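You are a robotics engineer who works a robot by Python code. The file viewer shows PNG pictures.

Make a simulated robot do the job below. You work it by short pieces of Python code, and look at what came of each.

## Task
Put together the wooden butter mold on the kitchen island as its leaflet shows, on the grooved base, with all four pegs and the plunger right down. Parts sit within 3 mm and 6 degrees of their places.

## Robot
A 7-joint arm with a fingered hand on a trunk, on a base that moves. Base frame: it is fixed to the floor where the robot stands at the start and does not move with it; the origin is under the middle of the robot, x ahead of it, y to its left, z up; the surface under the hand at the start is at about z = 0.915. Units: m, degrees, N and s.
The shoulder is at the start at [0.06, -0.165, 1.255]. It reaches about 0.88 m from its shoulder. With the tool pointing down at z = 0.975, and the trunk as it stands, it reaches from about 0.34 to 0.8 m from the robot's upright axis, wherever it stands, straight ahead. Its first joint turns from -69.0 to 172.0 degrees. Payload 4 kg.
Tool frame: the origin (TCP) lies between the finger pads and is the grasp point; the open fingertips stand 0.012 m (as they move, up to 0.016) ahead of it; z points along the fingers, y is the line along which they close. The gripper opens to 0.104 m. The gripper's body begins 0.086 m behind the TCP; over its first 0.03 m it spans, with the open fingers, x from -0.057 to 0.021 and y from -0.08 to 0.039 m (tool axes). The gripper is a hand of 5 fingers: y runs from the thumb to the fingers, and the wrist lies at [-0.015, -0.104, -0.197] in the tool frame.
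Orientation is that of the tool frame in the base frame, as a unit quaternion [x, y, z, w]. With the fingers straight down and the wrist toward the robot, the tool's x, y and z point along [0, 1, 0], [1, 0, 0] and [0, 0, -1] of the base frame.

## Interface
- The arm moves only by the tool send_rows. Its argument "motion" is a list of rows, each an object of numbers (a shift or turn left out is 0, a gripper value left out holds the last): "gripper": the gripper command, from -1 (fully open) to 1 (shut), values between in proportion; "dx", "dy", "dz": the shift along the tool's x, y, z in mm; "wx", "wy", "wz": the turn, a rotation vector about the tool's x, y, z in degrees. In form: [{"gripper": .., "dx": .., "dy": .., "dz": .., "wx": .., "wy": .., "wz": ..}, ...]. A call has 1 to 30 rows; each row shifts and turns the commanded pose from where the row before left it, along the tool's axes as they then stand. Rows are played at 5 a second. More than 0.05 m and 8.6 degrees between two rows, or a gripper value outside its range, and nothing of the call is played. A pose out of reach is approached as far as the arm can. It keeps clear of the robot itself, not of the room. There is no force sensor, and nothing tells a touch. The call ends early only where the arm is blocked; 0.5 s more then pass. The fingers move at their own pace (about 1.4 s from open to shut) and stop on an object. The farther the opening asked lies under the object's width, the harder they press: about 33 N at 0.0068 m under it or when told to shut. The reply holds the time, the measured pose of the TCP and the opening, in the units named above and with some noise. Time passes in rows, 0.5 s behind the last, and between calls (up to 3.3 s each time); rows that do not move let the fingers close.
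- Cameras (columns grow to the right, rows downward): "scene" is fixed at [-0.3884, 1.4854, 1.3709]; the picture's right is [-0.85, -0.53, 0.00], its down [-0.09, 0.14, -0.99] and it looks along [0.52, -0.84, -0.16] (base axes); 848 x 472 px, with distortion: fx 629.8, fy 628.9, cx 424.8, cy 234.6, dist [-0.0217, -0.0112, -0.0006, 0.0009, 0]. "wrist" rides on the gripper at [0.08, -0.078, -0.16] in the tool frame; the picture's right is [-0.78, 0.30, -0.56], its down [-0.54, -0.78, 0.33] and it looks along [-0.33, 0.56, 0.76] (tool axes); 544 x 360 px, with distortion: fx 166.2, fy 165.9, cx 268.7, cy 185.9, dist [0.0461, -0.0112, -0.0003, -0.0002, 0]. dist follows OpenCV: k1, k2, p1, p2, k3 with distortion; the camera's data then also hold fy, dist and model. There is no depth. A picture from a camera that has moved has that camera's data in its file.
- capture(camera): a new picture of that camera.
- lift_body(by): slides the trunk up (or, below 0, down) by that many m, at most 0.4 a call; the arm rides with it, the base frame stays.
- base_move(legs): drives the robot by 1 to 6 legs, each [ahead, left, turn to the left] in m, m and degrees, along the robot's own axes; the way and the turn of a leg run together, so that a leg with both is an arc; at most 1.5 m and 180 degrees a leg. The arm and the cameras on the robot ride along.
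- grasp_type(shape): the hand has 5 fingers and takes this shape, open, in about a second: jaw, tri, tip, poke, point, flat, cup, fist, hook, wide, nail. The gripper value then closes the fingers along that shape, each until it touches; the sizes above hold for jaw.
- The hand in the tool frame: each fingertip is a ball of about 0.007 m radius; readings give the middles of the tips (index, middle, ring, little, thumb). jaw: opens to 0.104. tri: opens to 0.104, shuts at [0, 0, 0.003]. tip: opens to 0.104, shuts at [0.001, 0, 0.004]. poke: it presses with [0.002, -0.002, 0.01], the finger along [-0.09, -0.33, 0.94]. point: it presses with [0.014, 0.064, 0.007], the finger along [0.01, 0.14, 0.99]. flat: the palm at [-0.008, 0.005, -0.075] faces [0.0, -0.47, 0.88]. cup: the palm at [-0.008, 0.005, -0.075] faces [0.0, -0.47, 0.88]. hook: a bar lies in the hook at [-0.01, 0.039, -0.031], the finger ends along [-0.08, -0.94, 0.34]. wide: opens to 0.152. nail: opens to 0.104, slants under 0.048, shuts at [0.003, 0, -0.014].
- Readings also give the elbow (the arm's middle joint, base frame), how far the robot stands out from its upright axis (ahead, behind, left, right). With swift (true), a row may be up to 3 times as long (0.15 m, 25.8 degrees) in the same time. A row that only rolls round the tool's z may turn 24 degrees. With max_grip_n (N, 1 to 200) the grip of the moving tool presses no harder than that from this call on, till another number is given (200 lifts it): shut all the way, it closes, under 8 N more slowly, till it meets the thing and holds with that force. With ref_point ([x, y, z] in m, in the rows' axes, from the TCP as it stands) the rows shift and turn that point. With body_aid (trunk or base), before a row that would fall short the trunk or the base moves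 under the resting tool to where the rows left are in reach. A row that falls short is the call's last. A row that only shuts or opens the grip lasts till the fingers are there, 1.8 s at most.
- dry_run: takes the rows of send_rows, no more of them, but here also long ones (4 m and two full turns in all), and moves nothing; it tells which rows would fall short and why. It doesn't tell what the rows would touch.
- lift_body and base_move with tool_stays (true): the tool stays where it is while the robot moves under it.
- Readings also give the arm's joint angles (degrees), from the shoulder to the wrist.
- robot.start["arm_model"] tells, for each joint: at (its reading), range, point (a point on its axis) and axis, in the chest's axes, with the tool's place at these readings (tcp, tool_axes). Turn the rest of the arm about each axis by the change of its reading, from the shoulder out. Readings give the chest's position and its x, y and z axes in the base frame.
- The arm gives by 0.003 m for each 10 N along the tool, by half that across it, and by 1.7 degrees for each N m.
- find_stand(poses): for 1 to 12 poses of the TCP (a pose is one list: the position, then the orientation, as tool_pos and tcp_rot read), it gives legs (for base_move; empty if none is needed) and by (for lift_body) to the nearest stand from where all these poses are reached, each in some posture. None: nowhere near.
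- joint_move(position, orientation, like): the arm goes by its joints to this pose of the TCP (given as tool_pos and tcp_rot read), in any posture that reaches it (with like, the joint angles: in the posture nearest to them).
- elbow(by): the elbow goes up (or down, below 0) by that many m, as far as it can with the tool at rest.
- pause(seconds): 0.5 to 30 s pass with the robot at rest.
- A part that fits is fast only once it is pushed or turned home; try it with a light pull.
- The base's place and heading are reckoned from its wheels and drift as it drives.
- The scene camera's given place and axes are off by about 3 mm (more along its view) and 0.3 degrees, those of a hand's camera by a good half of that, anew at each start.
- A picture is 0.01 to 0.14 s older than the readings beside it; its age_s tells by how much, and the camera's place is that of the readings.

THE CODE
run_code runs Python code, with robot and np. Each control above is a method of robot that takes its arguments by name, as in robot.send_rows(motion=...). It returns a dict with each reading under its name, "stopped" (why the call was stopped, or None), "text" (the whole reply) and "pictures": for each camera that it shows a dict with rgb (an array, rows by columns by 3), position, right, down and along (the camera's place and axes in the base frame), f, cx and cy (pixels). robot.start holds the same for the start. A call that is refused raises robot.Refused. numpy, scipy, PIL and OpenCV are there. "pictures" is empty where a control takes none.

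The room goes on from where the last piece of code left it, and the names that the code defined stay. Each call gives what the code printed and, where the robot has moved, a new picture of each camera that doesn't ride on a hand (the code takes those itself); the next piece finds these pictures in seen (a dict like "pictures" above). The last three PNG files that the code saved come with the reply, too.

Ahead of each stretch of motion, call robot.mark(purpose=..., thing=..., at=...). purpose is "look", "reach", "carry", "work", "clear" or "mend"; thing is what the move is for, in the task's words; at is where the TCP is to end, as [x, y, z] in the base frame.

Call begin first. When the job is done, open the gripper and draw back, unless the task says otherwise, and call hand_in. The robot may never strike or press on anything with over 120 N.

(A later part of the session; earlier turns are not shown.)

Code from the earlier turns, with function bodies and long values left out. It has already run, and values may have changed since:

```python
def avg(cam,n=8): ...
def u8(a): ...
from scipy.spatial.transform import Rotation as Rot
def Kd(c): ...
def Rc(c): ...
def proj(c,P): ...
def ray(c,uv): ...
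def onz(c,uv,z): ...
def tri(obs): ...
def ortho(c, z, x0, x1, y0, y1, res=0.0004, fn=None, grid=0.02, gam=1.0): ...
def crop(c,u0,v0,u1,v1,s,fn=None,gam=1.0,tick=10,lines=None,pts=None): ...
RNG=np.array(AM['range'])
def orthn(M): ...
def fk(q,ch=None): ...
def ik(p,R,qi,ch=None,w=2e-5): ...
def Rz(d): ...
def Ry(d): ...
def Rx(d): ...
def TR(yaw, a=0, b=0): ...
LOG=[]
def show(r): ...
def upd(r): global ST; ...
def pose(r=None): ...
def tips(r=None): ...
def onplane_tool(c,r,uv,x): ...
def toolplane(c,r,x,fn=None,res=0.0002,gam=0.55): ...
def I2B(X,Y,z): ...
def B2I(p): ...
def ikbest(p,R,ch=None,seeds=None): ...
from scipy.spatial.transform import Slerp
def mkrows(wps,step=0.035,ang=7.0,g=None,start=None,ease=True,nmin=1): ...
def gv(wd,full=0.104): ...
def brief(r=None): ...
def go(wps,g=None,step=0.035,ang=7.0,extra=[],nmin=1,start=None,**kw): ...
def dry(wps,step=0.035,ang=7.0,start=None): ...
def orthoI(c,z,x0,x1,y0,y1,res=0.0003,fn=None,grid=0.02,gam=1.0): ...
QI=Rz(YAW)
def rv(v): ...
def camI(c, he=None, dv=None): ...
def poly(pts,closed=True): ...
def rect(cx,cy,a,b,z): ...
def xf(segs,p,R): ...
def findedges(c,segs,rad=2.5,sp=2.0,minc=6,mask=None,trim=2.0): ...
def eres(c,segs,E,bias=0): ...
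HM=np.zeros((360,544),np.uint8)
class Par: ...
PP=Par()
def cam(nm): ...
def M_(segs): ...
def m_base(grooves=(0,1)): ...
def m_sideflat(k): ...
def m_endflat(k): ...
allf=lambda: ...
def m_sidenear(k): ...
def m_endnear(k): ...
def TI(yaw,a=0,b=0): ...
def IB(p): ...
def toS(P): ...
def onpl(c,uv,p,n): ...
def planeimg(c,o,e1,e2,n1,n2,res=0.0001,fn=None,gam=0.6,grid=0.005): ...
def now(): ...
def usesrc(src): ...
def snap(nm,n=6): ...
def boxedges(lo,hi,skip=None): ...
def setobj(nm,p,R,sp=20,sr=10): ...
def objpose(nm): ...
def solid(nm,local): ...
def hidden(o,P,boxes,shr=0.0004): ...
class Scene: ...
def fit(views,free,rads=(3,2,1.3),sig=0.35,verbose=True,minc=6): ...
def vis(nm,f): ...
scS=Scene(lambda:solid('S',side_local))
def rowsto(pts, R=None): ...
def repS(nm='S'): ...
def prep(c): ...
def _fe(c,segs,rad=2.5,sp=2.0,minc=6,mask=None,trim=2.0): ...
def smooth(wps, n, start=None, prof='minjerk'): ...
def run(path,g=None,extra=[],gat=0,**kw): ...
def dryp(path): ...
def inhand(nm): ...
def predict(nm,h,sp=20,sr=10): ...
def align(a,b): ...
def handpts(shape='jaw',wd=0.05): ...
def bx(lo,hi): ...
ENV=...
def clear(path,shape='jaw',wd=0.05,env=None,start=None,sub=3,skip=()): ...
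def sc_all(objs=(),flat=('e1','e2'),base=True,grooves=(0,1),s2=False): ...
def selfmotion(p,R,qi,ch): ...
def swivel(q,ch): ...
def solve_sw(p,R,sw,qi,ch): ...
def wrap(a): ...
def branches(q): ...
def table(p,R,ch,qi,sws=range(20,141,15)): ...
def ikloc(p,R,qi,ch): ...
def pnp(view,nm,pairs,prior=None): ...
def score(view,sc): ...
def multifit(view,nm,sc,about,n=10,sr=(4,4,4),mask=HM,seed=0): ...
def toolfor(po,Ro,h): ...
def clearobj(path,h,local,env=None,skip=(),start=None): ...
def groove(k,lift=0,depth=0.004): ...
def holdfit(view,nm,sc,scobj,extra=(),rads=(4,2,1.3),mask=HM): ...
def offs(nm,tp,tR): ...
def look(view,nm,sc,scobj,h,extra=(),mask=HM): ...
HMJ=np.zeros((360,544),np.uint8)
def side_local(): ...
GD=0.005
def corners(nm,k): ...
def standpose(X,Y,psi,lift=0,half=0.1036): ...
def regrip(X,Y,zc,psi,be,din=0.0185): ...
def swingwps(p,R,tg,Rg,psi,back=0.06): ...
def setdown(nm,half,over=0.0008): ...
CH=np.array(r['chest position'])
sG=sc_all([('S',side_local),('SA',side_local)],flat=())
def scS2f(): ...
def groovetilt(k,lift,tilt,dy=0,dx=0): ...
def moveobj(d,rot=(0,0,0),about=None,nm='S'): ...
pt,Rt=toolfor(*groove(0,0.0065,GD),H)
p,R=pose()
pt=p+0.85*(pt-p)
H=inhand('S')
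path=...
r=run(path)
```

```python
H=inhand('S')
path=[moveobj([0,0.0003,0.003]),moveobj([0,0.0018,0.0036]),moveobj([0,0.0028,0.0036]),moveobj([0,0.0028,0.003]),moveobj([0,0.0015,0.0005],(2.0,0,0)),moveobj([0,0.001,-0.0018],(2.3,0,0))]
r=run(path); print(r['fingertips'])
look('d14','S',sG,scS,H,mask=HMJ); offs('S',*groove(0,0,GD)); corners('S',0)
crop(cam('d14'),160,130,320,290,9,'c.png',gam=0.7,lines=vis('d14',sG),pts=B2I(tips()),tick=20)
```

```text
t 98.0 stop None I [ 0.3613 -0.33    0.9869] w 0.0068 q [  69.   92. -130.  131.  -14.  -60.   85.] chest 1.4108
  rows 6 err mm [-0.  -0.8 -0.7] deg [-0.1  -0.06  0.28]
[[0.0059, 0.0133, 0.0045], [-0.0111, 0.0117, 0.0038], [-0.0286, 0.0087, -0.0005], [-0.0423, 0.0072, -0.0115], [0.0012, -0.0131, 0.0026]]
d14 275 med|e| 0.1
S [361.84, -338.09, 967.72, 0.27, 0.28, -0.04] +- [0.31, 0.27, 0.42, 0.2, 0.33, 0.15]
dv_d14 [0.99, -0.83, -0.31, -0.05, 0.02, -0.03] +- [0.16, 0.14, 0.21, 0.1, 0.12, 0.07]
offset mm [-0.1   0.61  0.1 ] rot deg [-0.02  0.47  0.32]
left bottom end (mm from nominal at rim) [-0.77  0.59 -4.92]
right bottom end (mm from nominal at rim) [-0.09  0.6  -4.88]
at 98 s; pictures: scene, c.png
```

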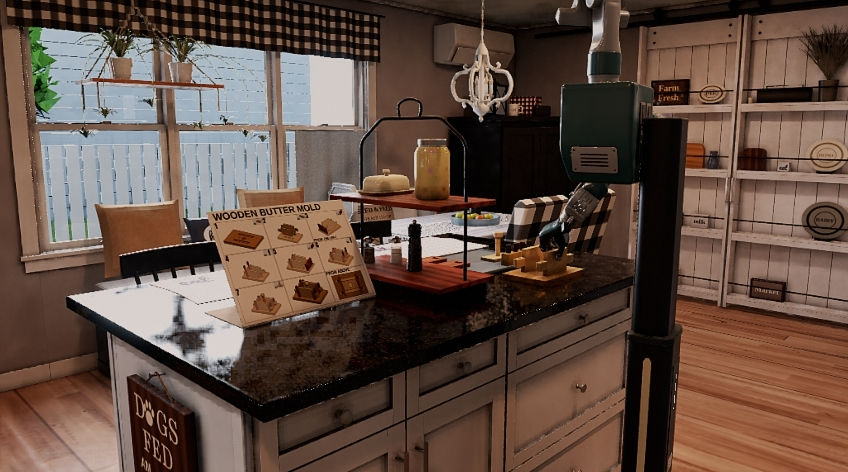

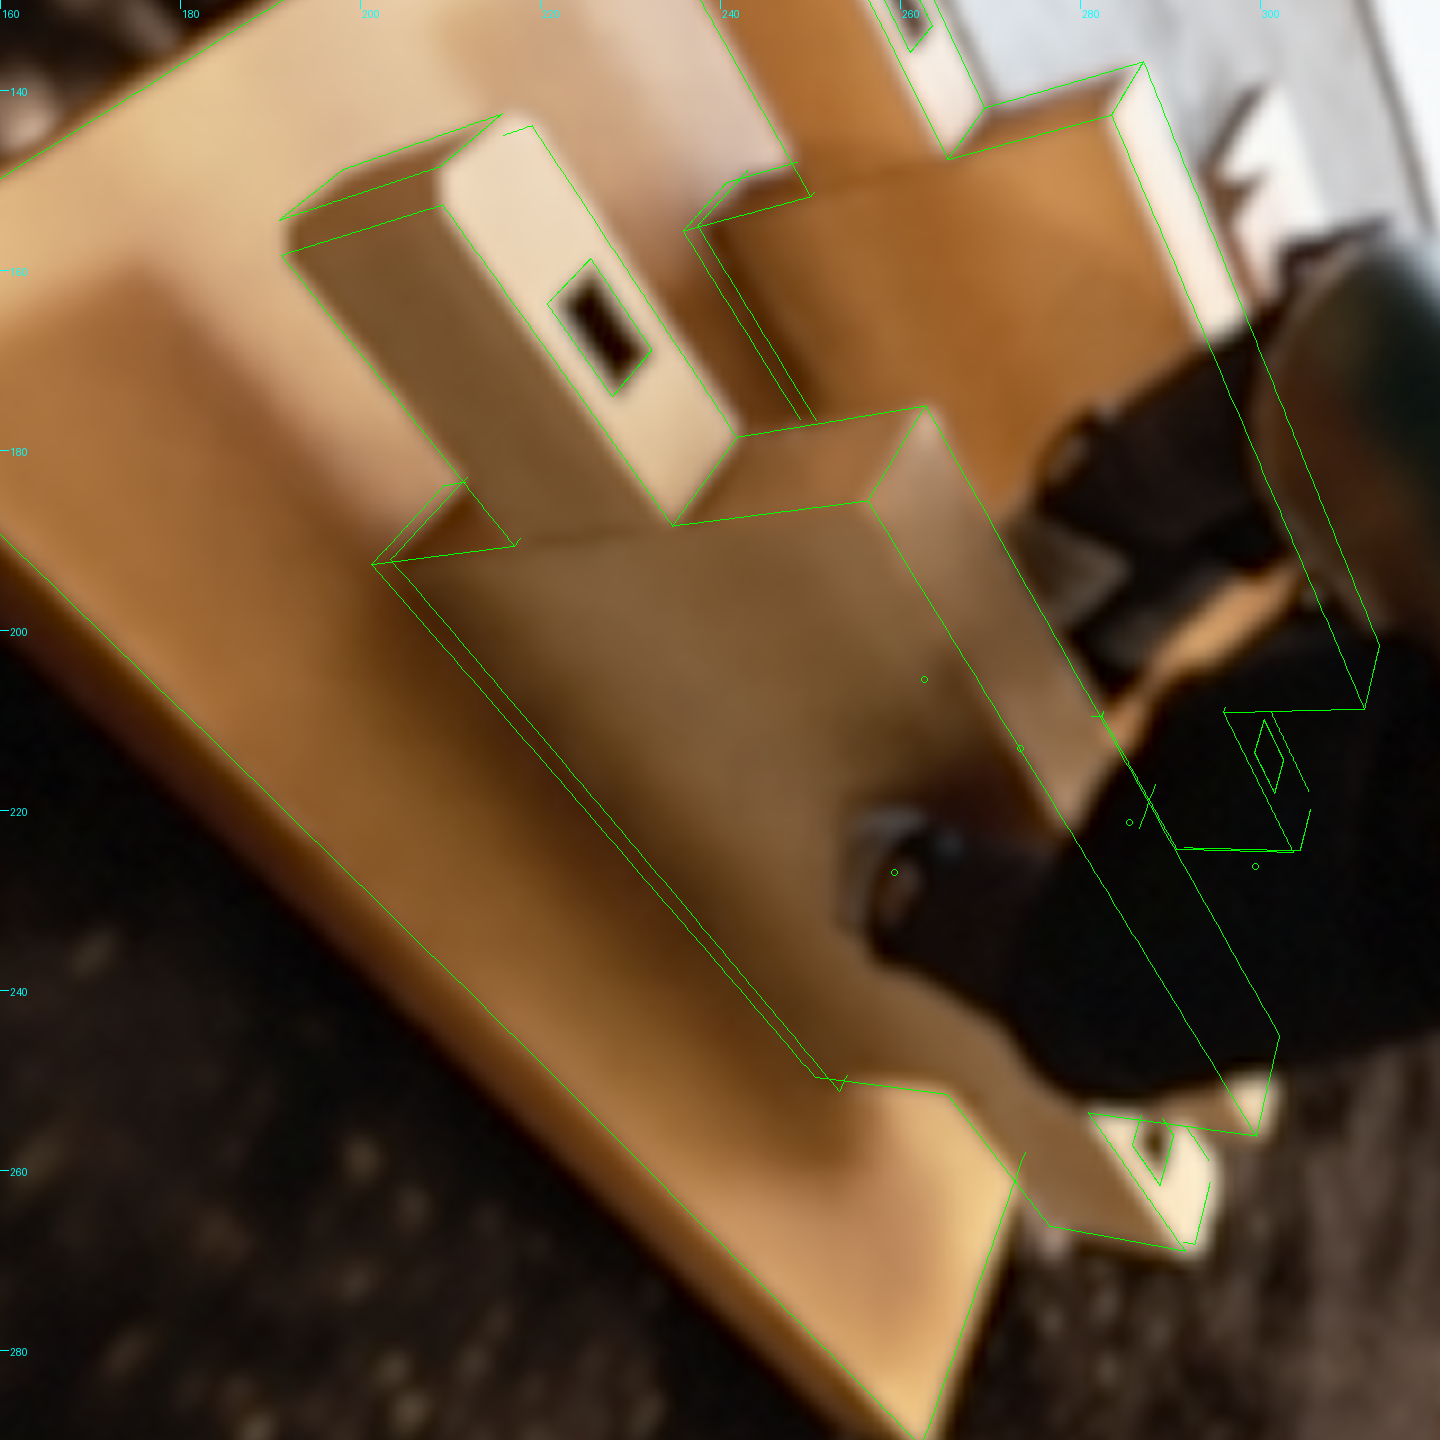

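```python
setobj('SB',*objpose('S'),3,3); ENV['SB']=solid('SB',side_local)[1]
p,R=pose()
robot.mark(purpose='clear',thing='second side, seated in its groove',at=IB([0.47,-0.33,1.075]).tolist())
R1=TI(-2,18); sl=Slerp([0,1],Rot.from_matrix([R,R1]))
path=smooth([(p+IB([0.002,0,0.036]),R),(p+IB([0.03,0,0.062]),sl(0.3).as_matrix()),(IB([0.50,-0.32,1.07]),R1)],9)
clear(path,'jaw',0.04); dryp(path)
r=upd(robot.send_rows(motion=[{'gripper':gv(0.02)},{'gripper':gv(0.04)},{}]+rowsto(path))); brief()
r=upd(robot.grasp_type(shape='tip')); brief()
snap('e0'); PP.add('dv_e0',[0]*6,[1,1,1,.15,.15,.15])
sH=sc_all([('SA',side_local),('SB',side_local)])
for nm,k in (('SA',1),('SB',0)):
    po,Ro=objpose(nm); g,Rg_=groove(k,0,GD); yaw=np.degrees(np.arctan2(Ro[0,1],-Ro[1,1])); setobj(nm,np.array([po[0],po[1],g[2]]),Rz(yaw)@np.array([[0,0,-1],[0,-1,0],[-1,0,0.]]).T); PP.sig[nm][:]=[1,1,0.5,0.2,0.2,0.7]
fit({'e0':(sH,HM)},['SA','SB','dv_e0'],rads=(2,1.3),verbose=2); corners('SA',1); corners('SB',0)
crop(cam('e0'),0,0,400,360,4,'c.png',gam=0.8,lines=vis('e0',sH),tick=20)
```

```text
base 42@0; SA 31@3; SB 10@0[0.0, -0.027, -0.022]
every row is in reach

t 102.6 stop None I [ 0.5009 -0.3207  1.0681] w 0.0366 q [  78.   85. -107.  121.   28.  -62.   66.] chest 1.4131
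t 103.5 stop None I [ 0.5007 -0.3207  1.068 ] w 0.0975 q [  78.   85. -107.  121.   28.  -62.   66.] chest 1.4131
e0 522 med|e| 0.11
SA [442.32, -338.68, 967.74, 0.06, -0.02, -0.2] +- [0.25, 0.23, 0.45, 0.18, 0.19, 0.14]
SB [360.83, -338.72, 967.67, -0.1, -0.41, 0.06] +- [0.2, 0.18, 0.37, 0.13, 0.13, 0.06]
dv_e0 [0.21, -0.49, 0.1, 0.17, 0.15, 0.17] +- [0.19, 0.21, 0.23, 0.09, 0.05, 0.02]
left bottom end (mm from nominal at rim) [ 0.43  0.49 -4.83]
right bottom end (mm from nominal at rim) [ 0.7   0.49 -4.94]
left bottom end (mm from nominal at rim) [-1.23 -0.09 -5.06]
right bottom end (mm from nominal at rim) [-0.43 -0.08 -4.84]
at 107 s; pictures: scene, c.png
```

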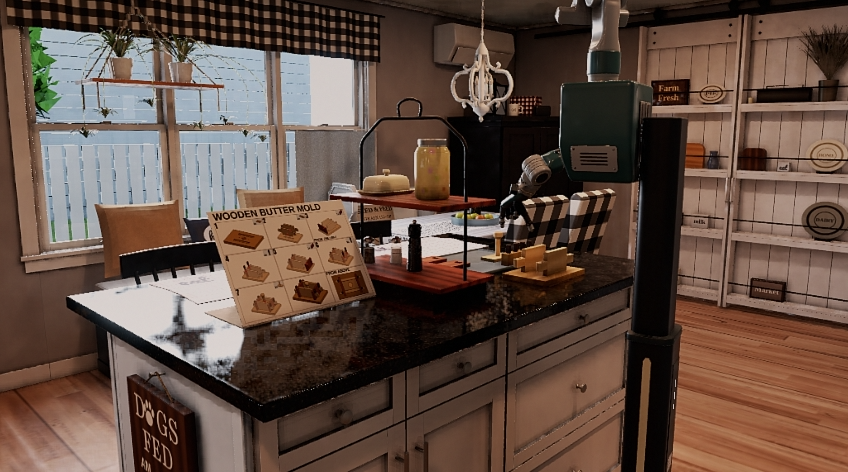

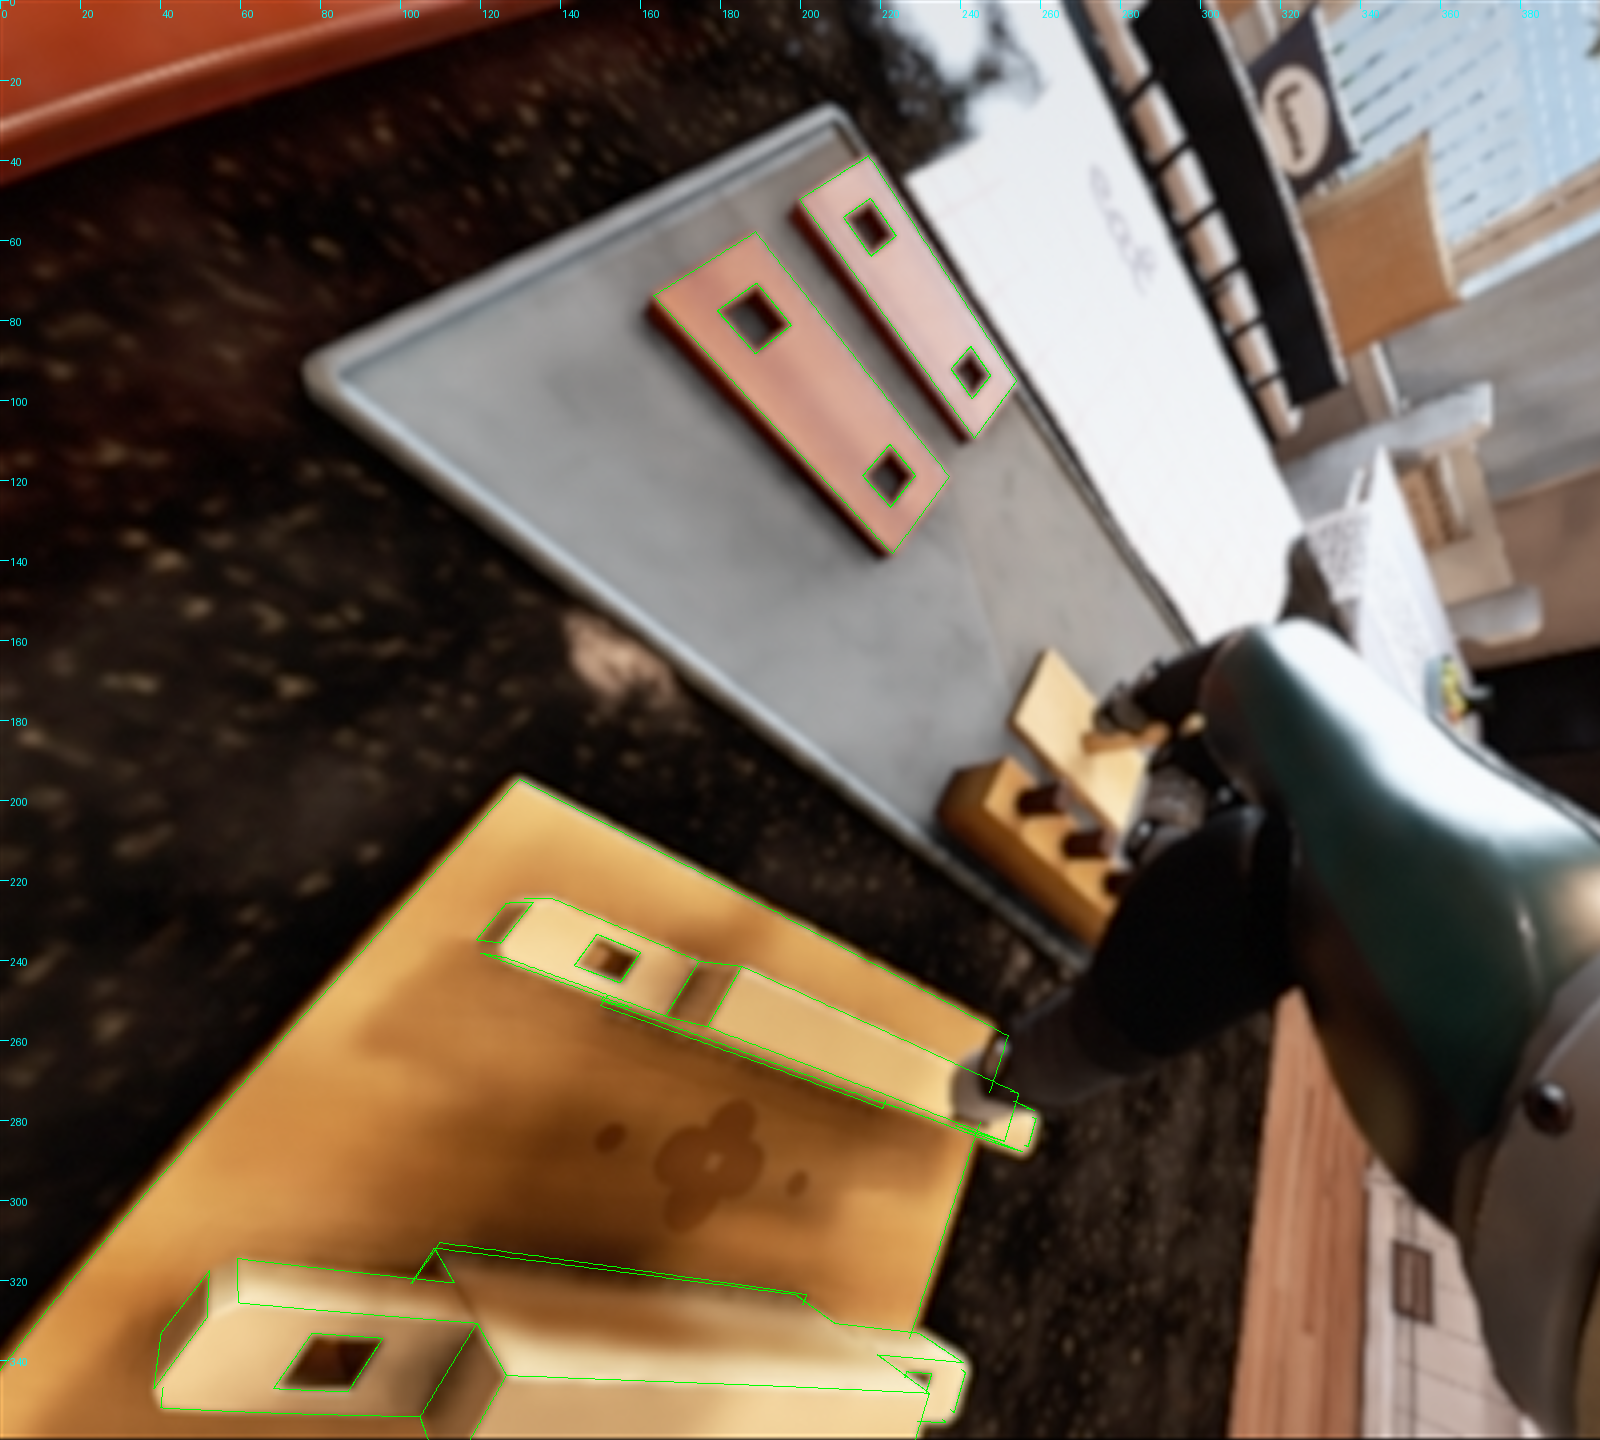

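```python
import inspect
c=snap('f0'); crop(cam('f0'),0,0,544,360,2.4,'w.png',gam=0.8,tick=20)
s=avg('scene',6); SC0=s
print(proj(s,IB(np.array([0.4,-0.34,0.97]))),proj(s,IB(np.array([0.7,-0.34,0.93]))))
crop(s,0,0,848,472,1.6,'s.png',tick=40)
brief()
```

```text
[544.78278863 257.6878621 ] [471.01435032 257.53826149]
t 103.5 stop None I [ 0.5007 -0.3207  1.068 ] w 0.0975 q [  78.   85. -107.  121.   28.  -62.   66.] chest 1.4131
at 117 s; pictures: w.png, s.png
```

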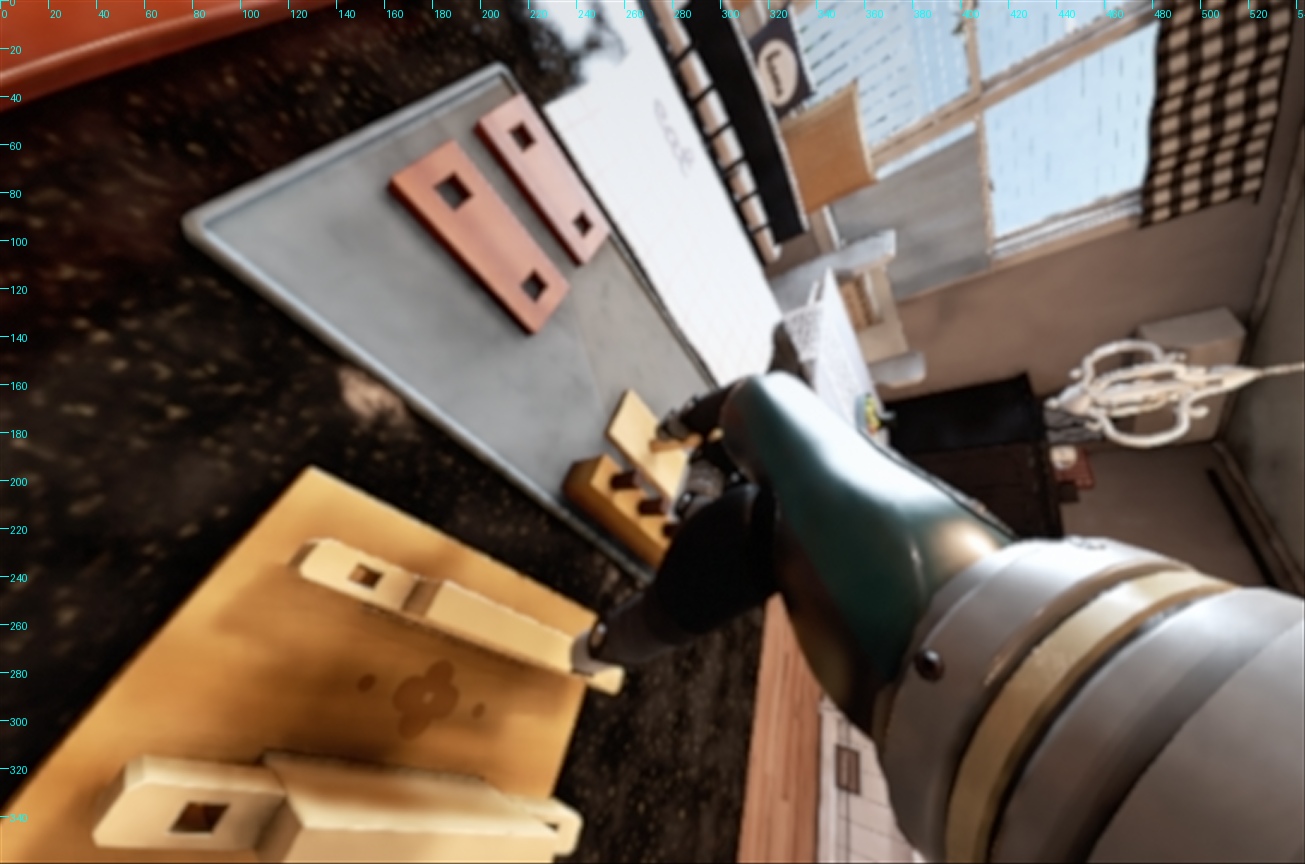

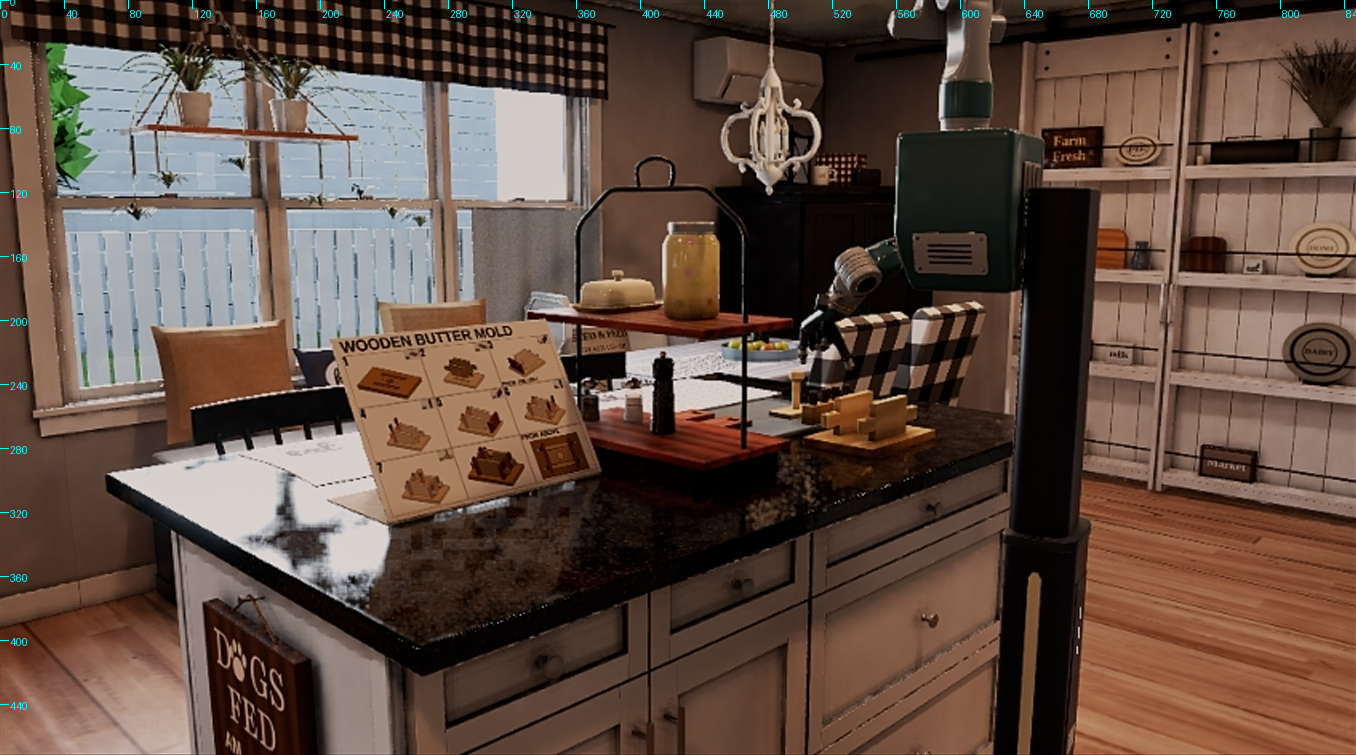

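View /workdir/runs/start0/leaf.png

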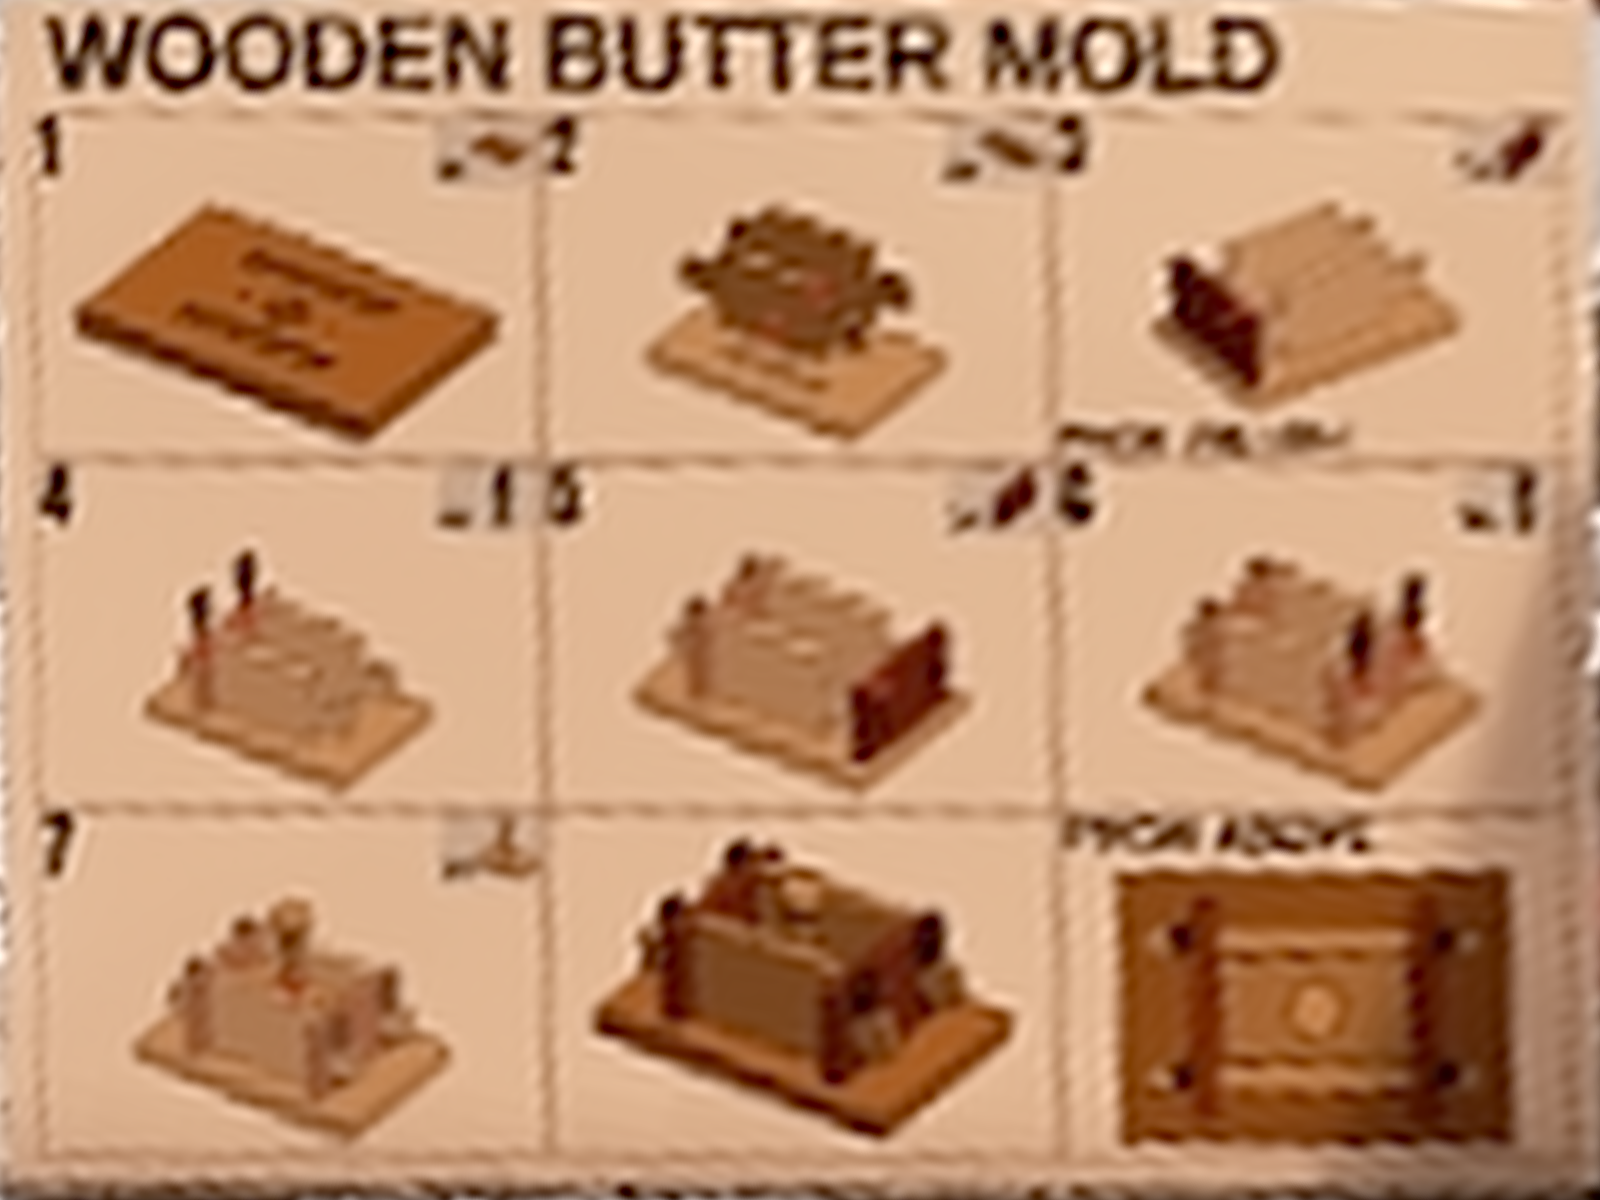

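```python
def ypr(R):
    Ri=QI.T@R
    yaw=np.degrees(np.arctan2(Ri[1,1],Ri[0,1])); a=np.degrees(np.arctan2(-Ri[2,0],-Ri[2,2])); b=np.degrees(np.arcsin(Ri[2,1]))
    return np.round([yaw,a,b],1)
for i,r in enumerate(LOG):
    if 'tool_pos' in r:
        p,R=pose(r); print(i,r['time_s'],B2I(p).round(4),ypr(R),r['gripper_width'],np.round(r['joint angles']).astype(int).tolist(),round(r['chest position'][2],3),np.round(np.array(r['fingertips'])[[0,4]]*1000).astype(int).tolist())
```

```text
0 0.9 [ 0.396  -0.3403  1.1733] [10.4 -0.2  0. ] 0.1518 [48, 132, -46, 129, 113, -45, 7] 1.254 [[6, 81, -14], [0, -83, -14]]
1 1.8 [ 0.3958 -0.3403  1.1734] [10.3 -0.2  0. ] 0.0972 [48, 132, -46, 129, 113, -45, 7] 1.254 [[0, 59, 2], [2, -60, 1]]
2 14.1 [ 0.5179 -0.3341  1.06  ] [ 2.8 15.2 -0.1] 0.0596 [6, 106, -16, 122, 59, -55, 48] 1.255 [[0, 36, 4], [0, -38, 3]]
3 16.0 [ 0.6013 -0.3226  0.9769] [-2.5 37.9 -0.2] 0.0494 [-56, 131, 20, 106, 44, -63, 76] 1.254 [[0, 32, 4], [0, -34, 2]]
4 17.4 [ 0.6001 -0.3351  0.9321] [-2.4 38.1  0. ] 0.0492 [-63, 131, 21, 103, 39, -62, 80] 1.254 [[0, 32, 4], [-2, -33, 3]]
5 18.1 [ 0.6002 -0.336   0.932 ] [-2.4 38.3  0. ] 0.0399 [-63, 131, 20, 103, 39, -61, 80] 1.254 [[0, 26, 4], [-1, -27, 3]]
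6 18.8 [ 0.6003 -0.3361  0.9321] [-2.4 38.3  0. ] 0.0221 [-63, 131, 20, 103, 39, -61, 80] 1.254 [[0, 20, 4], [-1, -19, 4]]
7 20.7 [ 0.6003 -0.3231  1.0217] [-2.4 38.2  0.1] 0.0211 [-48, 130, 19, 109, 48, -65, 70] 1.256 [[0, 18, 4], [1, -19, 3]]
8 23.1 [ 0.6018 -0.3064  1.1349] [-2.4 38.2  0.1] 0.0218 [-33, 132, 21, 110, 63, -69, 56] 1.256 [[0, 18, 4], [0, -18, 3]]
9 25.4 [ 0.5971 -0.2323  1.1357] [42.6 37.9  1.6] 0.0188 [-21, 120, 14, 121, 54, -40, 27] 1.254 [[0, 18, 4], [0, -18, 3]]
10 26.9 [ 0.5965 -0.2313  1.1252] [42.7 42.8  1.9] 0.0188 [-24, 118, 16, 124, 43, -44, 32] 1.254 [[0, 18, 4], [-2, -18, 3]]
11 29.1 [ 0.5959 -0.2321  1.1231] [42.8 42.7  1.8] 0.0574 [-24, 118, 16, 124, 43, -44, 32] 1.254 [[0, 35, 4], [1, -36, 3]]
12 34.0 [ 0.5428 -0.2871  1.0613] [-45.4 -69.9  -0.1] 0.0574 [116, 111, -136, 126, -10, -24, 163] 1.253 [[0, 35, 4], [1, -36, 3]]
13 34.9 [ 0.5428 -0.2873  1.0614] [-45.4 -70.    0. ] 0.1024 [115, 111, -136, 126, -10, -24, 163] 1.253 [[5, 59, 2], [0, -59, 2]]
14 36.0 [ 0.5604 -0.2738  1.0442] [-45.5 -70.    0.1] 0.0512 [123, 106, -147, 123, -18, -28, 171] 1.254 [[5, 32, 4], [0, -36, 3]]
15 37.7 [ 0.5853 -0.2468  1.0273] [-45.5 -56.9  -0. ] 0.0404 [116, 91, -142, 122, 0, -39, 161] 1.258 [[6, 27, 4], [0, -28, 3]]
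16 39.7 [ 0.5877 -0.2476  1.0283] [-45.5 -56.9  -0. ] 0.0089 [116, 91, -142, 122, 0, -38, 161] 1.258 [[6, 12, 3], [1, -14, 4]]
17 44.2 [ 0.4406 -0.3363  1.0104] [ 4.3 32.7 -4.6] 0.0076 [97, 95, -112, 138, 33, -82, 45] 1.26 [[4, 12, 4], [0, -14, 3]]
18 45.5 [ 0.444  -0.3303  0.9943] [ 8.7 24.8 -3.4] 0.0073 [98, 100, -112, 136, 38, -70, 41] 1.256 [[7, 11, 4], [0, -14, 3]]
19 46.4 [ 0.4448 -0.3283  0.995 ] [ 5.5 26.3 -1.5] 0.0073 [97, 98, -113, 137, 33, -74, 47] 1.256 [[7, 11, 4], [0, -14, 3]]
20 47.7 [ 0.4418 -0.3287  0.9891] [ 5.  26.8 -1.9] 0.0074 [96, 97, -114, 137, 32, -74, 48] 1.256 [[7, 11, 4], [0, -14, 3]]
21 49.0 [ 0.4418 -0.3282  0.9888] [ 5.4 24.1 -1.2] 0.0074 [96, 99, -113, 136, 34, -70, 47] 1.256 [[7, 11, 4], [0, -14, 3]]
22 49.8 [ 0.4435 -0.3277  0.9897] [ 6.3 24.2 -1.6] 0.0074 [96, 99, -113, 136, 34, -70, 46] 1.255 [[5, 10, 4], [0, -14, 3]]
23 50.9 [ 0.4446 -0.3284  0.9874] [ 6.4 22.3 -1.1] 0.0074 [96, 100, -113, 136, 35, -68, 46] 1.256 [[5, 10, 4], [0, -14, 3]]
24 54.6 [ 0.4831 -0.3272  1.0621] [ 6.5 22.2 -1.1] 0.0415 [101, 96, -100, 131, 50, -75, 36] 1.257 [[7, 29, 3], [0, -30, 3]]
25 55.5 [ 0.4835 -0.327   1.0616] [ 6.5 22.2 -1.1] 0.0965 [100, 96, -100, 131, 50, -75, 36] 1.257 [[-1, 58, 3], [0, -59, 2]]
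26 58.6 [ 0.794  -0.3168  0.9732] [-11.3  20.   -0.2] 0.045 [86, 40, -103, 46, 60, -54, 37] 1.259 [[0, 30, 4], [-1, -30, 2]]
27 59.8 [ 0.7962 -0.3183  0.9325] [-11.2  19.9  -0. ] 0.0437 [82, 38, -103, 41, 59, -50, 37] 1.259 [[0, 29, 4], [0, -29, 3]]
28 61.1 [ 0.793  -0.3175  0.9335] [-11.2  19.8   0.3] 0.0204 [82, 39, -103, 43, 58, -51, 38] 1.261 [[1, 19, 5], [-1, -20, 3]]
29 64.4 [ 0.7818 -0.3781  1.1438] [-10.6   2.    0. ] 0.0191 [100, 51, -91, 44, 79, -63, 15] 1.259 [[2, 15, 4], [0, -18, 2]]
30 67.7 [ 0.6057 -0.2352  1.1304] [41.7 -3.   1.8] 0.0191 [96, 76, -87, 93, 104, -63, -15] 1.259 [[2, 15, 4], [2, -17, 2]]
31 69.0 [ 0.6067 -0.2358  1.1223] [41.8 -1.3  2.3] 0.0182 [96, 76, -87, 94, 102, -60, -15] 1.259 [[2, 15, 4], [1, -16, 3]]
32 71.5 [ 0.6072 -0.2323  1.1215] [41.8 -1.3  2.1] 0.0553 [95, 76, -87, 95, 102, -60, -14] 1.259 [[0, 35, 4], [1, -36, 3]]
33 75.7 [ 0.5513 -0.2776  1.0626] [-48.7 -60.    0.2] 0.0554 [117, 106, -135, 129, 8, -38, 147] 1.258 [[0, 35, 4], [1, -36, 3]]
34 76.6 [ 0.5511 -0.2777  1.0624] [-48.7 -60.1   0.2] 0.0974 [117, 106, -135, 129, 8, -38, 146] 1.258 [[7, 58, 3], [-1, -59, 2]]
35 78.5 [ 0.5893 -0.2437  1.0279] [-48.8 -59.9   0. ] 0.0399 [109, 88, -138, 123, -6, -44, 171] 1.256 [[6, 27, 5], [0, -28, 3]]
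36 80.4 [ 0.5897 -0.2437  1.0284] [-48.7 -59.9  -0.1] 0.01 [109, 88, -138, 123, -6, -43, 171] 1.257 [[6, 13, 5], [1, -13, 3]]
37 82.8 [ 0.5918 -0.2438  1.1789] [-48.6 -59.9  -0. ] 0.0122 [108, 89, -136, 123, -5, -43, 170] 1.405 [[5, 13, 4], [0, -14, 2]]
38 87.3 [ 0.3604 -0.3326  1.0103] [ 5.6 17.1 -0.4] 0.0106 [76, 101, -129, 134, -1, -52, 77] 1.41 [[5, 13, 5], [1, -14, 3]]
39 88.6 [ 0.3596 -0.3321  0.9981] [ 6.8 21.2  0.5] 0.011 [72, 96, -130, 132, -8, -57, 82] 1.41 [[6, 12, 5], [0, -17, 3]]
40 89.7 [ 0.3637 -0.3323  0.9968] [ 3.9 23.4 -1.1] 0.0089 [73, 92, -129, 132, -3, -63, 82] 1.41 [[5, 12, 5], [1, -16, 3]]
41 91.0 [ 0.3622 -0.3313  0.9928] [ 5.5 23.2 -0.8] 0.0088 [72, 92, -129, 132, -5, -62, 82] 1.41 [[5, 12, 5], [0, -16, 4]]
42 92.5 [ 0.3619 -0.3313  0.9905] [ 5.6 23.9  1.8] 0.0111 [70, 91, -131, 132, -11, -64, 87] 1.411 [[6, 12, 3], [1, -14, 2]]
43 93.4 [ 0.3616 -0.3313  0.9942] [ 5.5 23.9  1.8] 0.0096 [71, 92, -130, 133, -10, -64, 86] 1.41 [[6, 13, 4], [1, -16, 4]]
44 94.5 [ 0.3633 -0.3304  0.9951] [ 7.3 25.8  1.5] 0.0075 [70, 91, -130, 132, -11, -65, 84] 1.411 [[6, 13, 4], [3, -13, 3]]
45 95.4 [ 0.3619 -0.3307  0.9933] [ 9.6 26.7  0.7] 0.0075 [70, 92, -130, 132, -12, -63, 82] 1.411 [[6, 13, 4], [3, -13, 3]]
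46 96.5 [ 0.3614 -0.3302  0.9894] [ 9.7 26.7  0.8] 0.0076 [69, 91, -130, 132, -13, -64, 84] 1.411 [[6, 13, 4], [1, -13, 3]]
47 98.0 [ 0.3613 -0.33    0.9869] [ 9.9 24.5  1.2] 0.0068 [69, 92, -130, 131, -14, -60, 85] 1.411 [[6, 13, 4], [1, -13, 3]]
48 102.6 [ 0.5009 -0.3207  1.0681] [-2.1 17.9 -0.2] 0.0366 [78, 85, -107, 121, 28, -62, 66] 1.413 [[6, 27, 3], [0, -28, 4]]
49 103.5 [ 0.5007 -0.3207  1.068 ] [-2.1 17.9 -0.2] 0.0975 [78, 85, -107, 121, 28, -62, 66] 1.413 [[0, 58, 3], [-1, -59, 2]]
at 117 s; pictures: none, as the robot has not moved
```

```python
print(RNG.tolist()); print(CH); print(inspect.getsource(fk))
def chz(z):
    c=[np.array(x,float).copy() for x in CH]; c[0][2]=z; return c
qreg=np.array([109,88,-138,123,-6,-44,165.])
for z in (1.255,1.33,1.41):
  for (X,Y) in ((0.64,-0.22),(0.68,-0.25),(0.66,-0.28)):
    for psi in (35,45,55):
      for be in (33,40):
        p,R=regrip(X,Y,0.984,psi,be,0.025)
        q,e,m=ikloc(p,R,qreg,chz(z)); pts=fk(q,chz(z))[2]
        q2,e2,m2=ikloc(p-R[:,2]*0.06+[0,0,0.005],R,q,chz(z))
        print(z,X,Y,psi,be,q.round().astype(int).tolist(),'e %.3f m %.0f | pre %.3f %.0f'%(e,m,e2,m2),'elbow',B2I(pts[3]).round(2),'wrist',B2I(pts[5]).round(3))
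```

```text
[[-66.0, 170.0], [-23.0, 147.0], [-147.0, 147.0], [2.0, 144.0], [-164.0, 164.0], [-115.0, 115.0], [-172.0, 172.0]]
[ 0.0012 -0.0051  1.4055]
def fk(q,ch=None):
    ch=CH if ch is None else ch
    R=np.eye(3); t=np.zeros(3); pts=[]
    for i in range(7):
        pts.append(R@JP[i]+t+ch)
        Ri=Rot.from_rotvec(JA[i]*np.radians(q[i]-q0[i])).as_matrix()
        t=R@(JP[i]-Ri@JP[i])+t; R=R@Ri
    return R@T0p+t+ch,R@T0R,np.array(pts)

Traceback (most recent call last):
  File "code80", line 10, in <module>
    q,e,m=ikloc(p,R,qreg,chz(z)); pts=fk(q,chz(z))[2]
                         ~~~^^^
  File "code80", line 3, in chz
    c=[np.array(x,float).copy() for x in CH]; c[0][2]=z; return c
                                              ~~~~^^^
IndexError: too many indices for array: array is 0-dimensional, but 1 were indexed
at 117 s; pictures: none, as the robot has not moved
```

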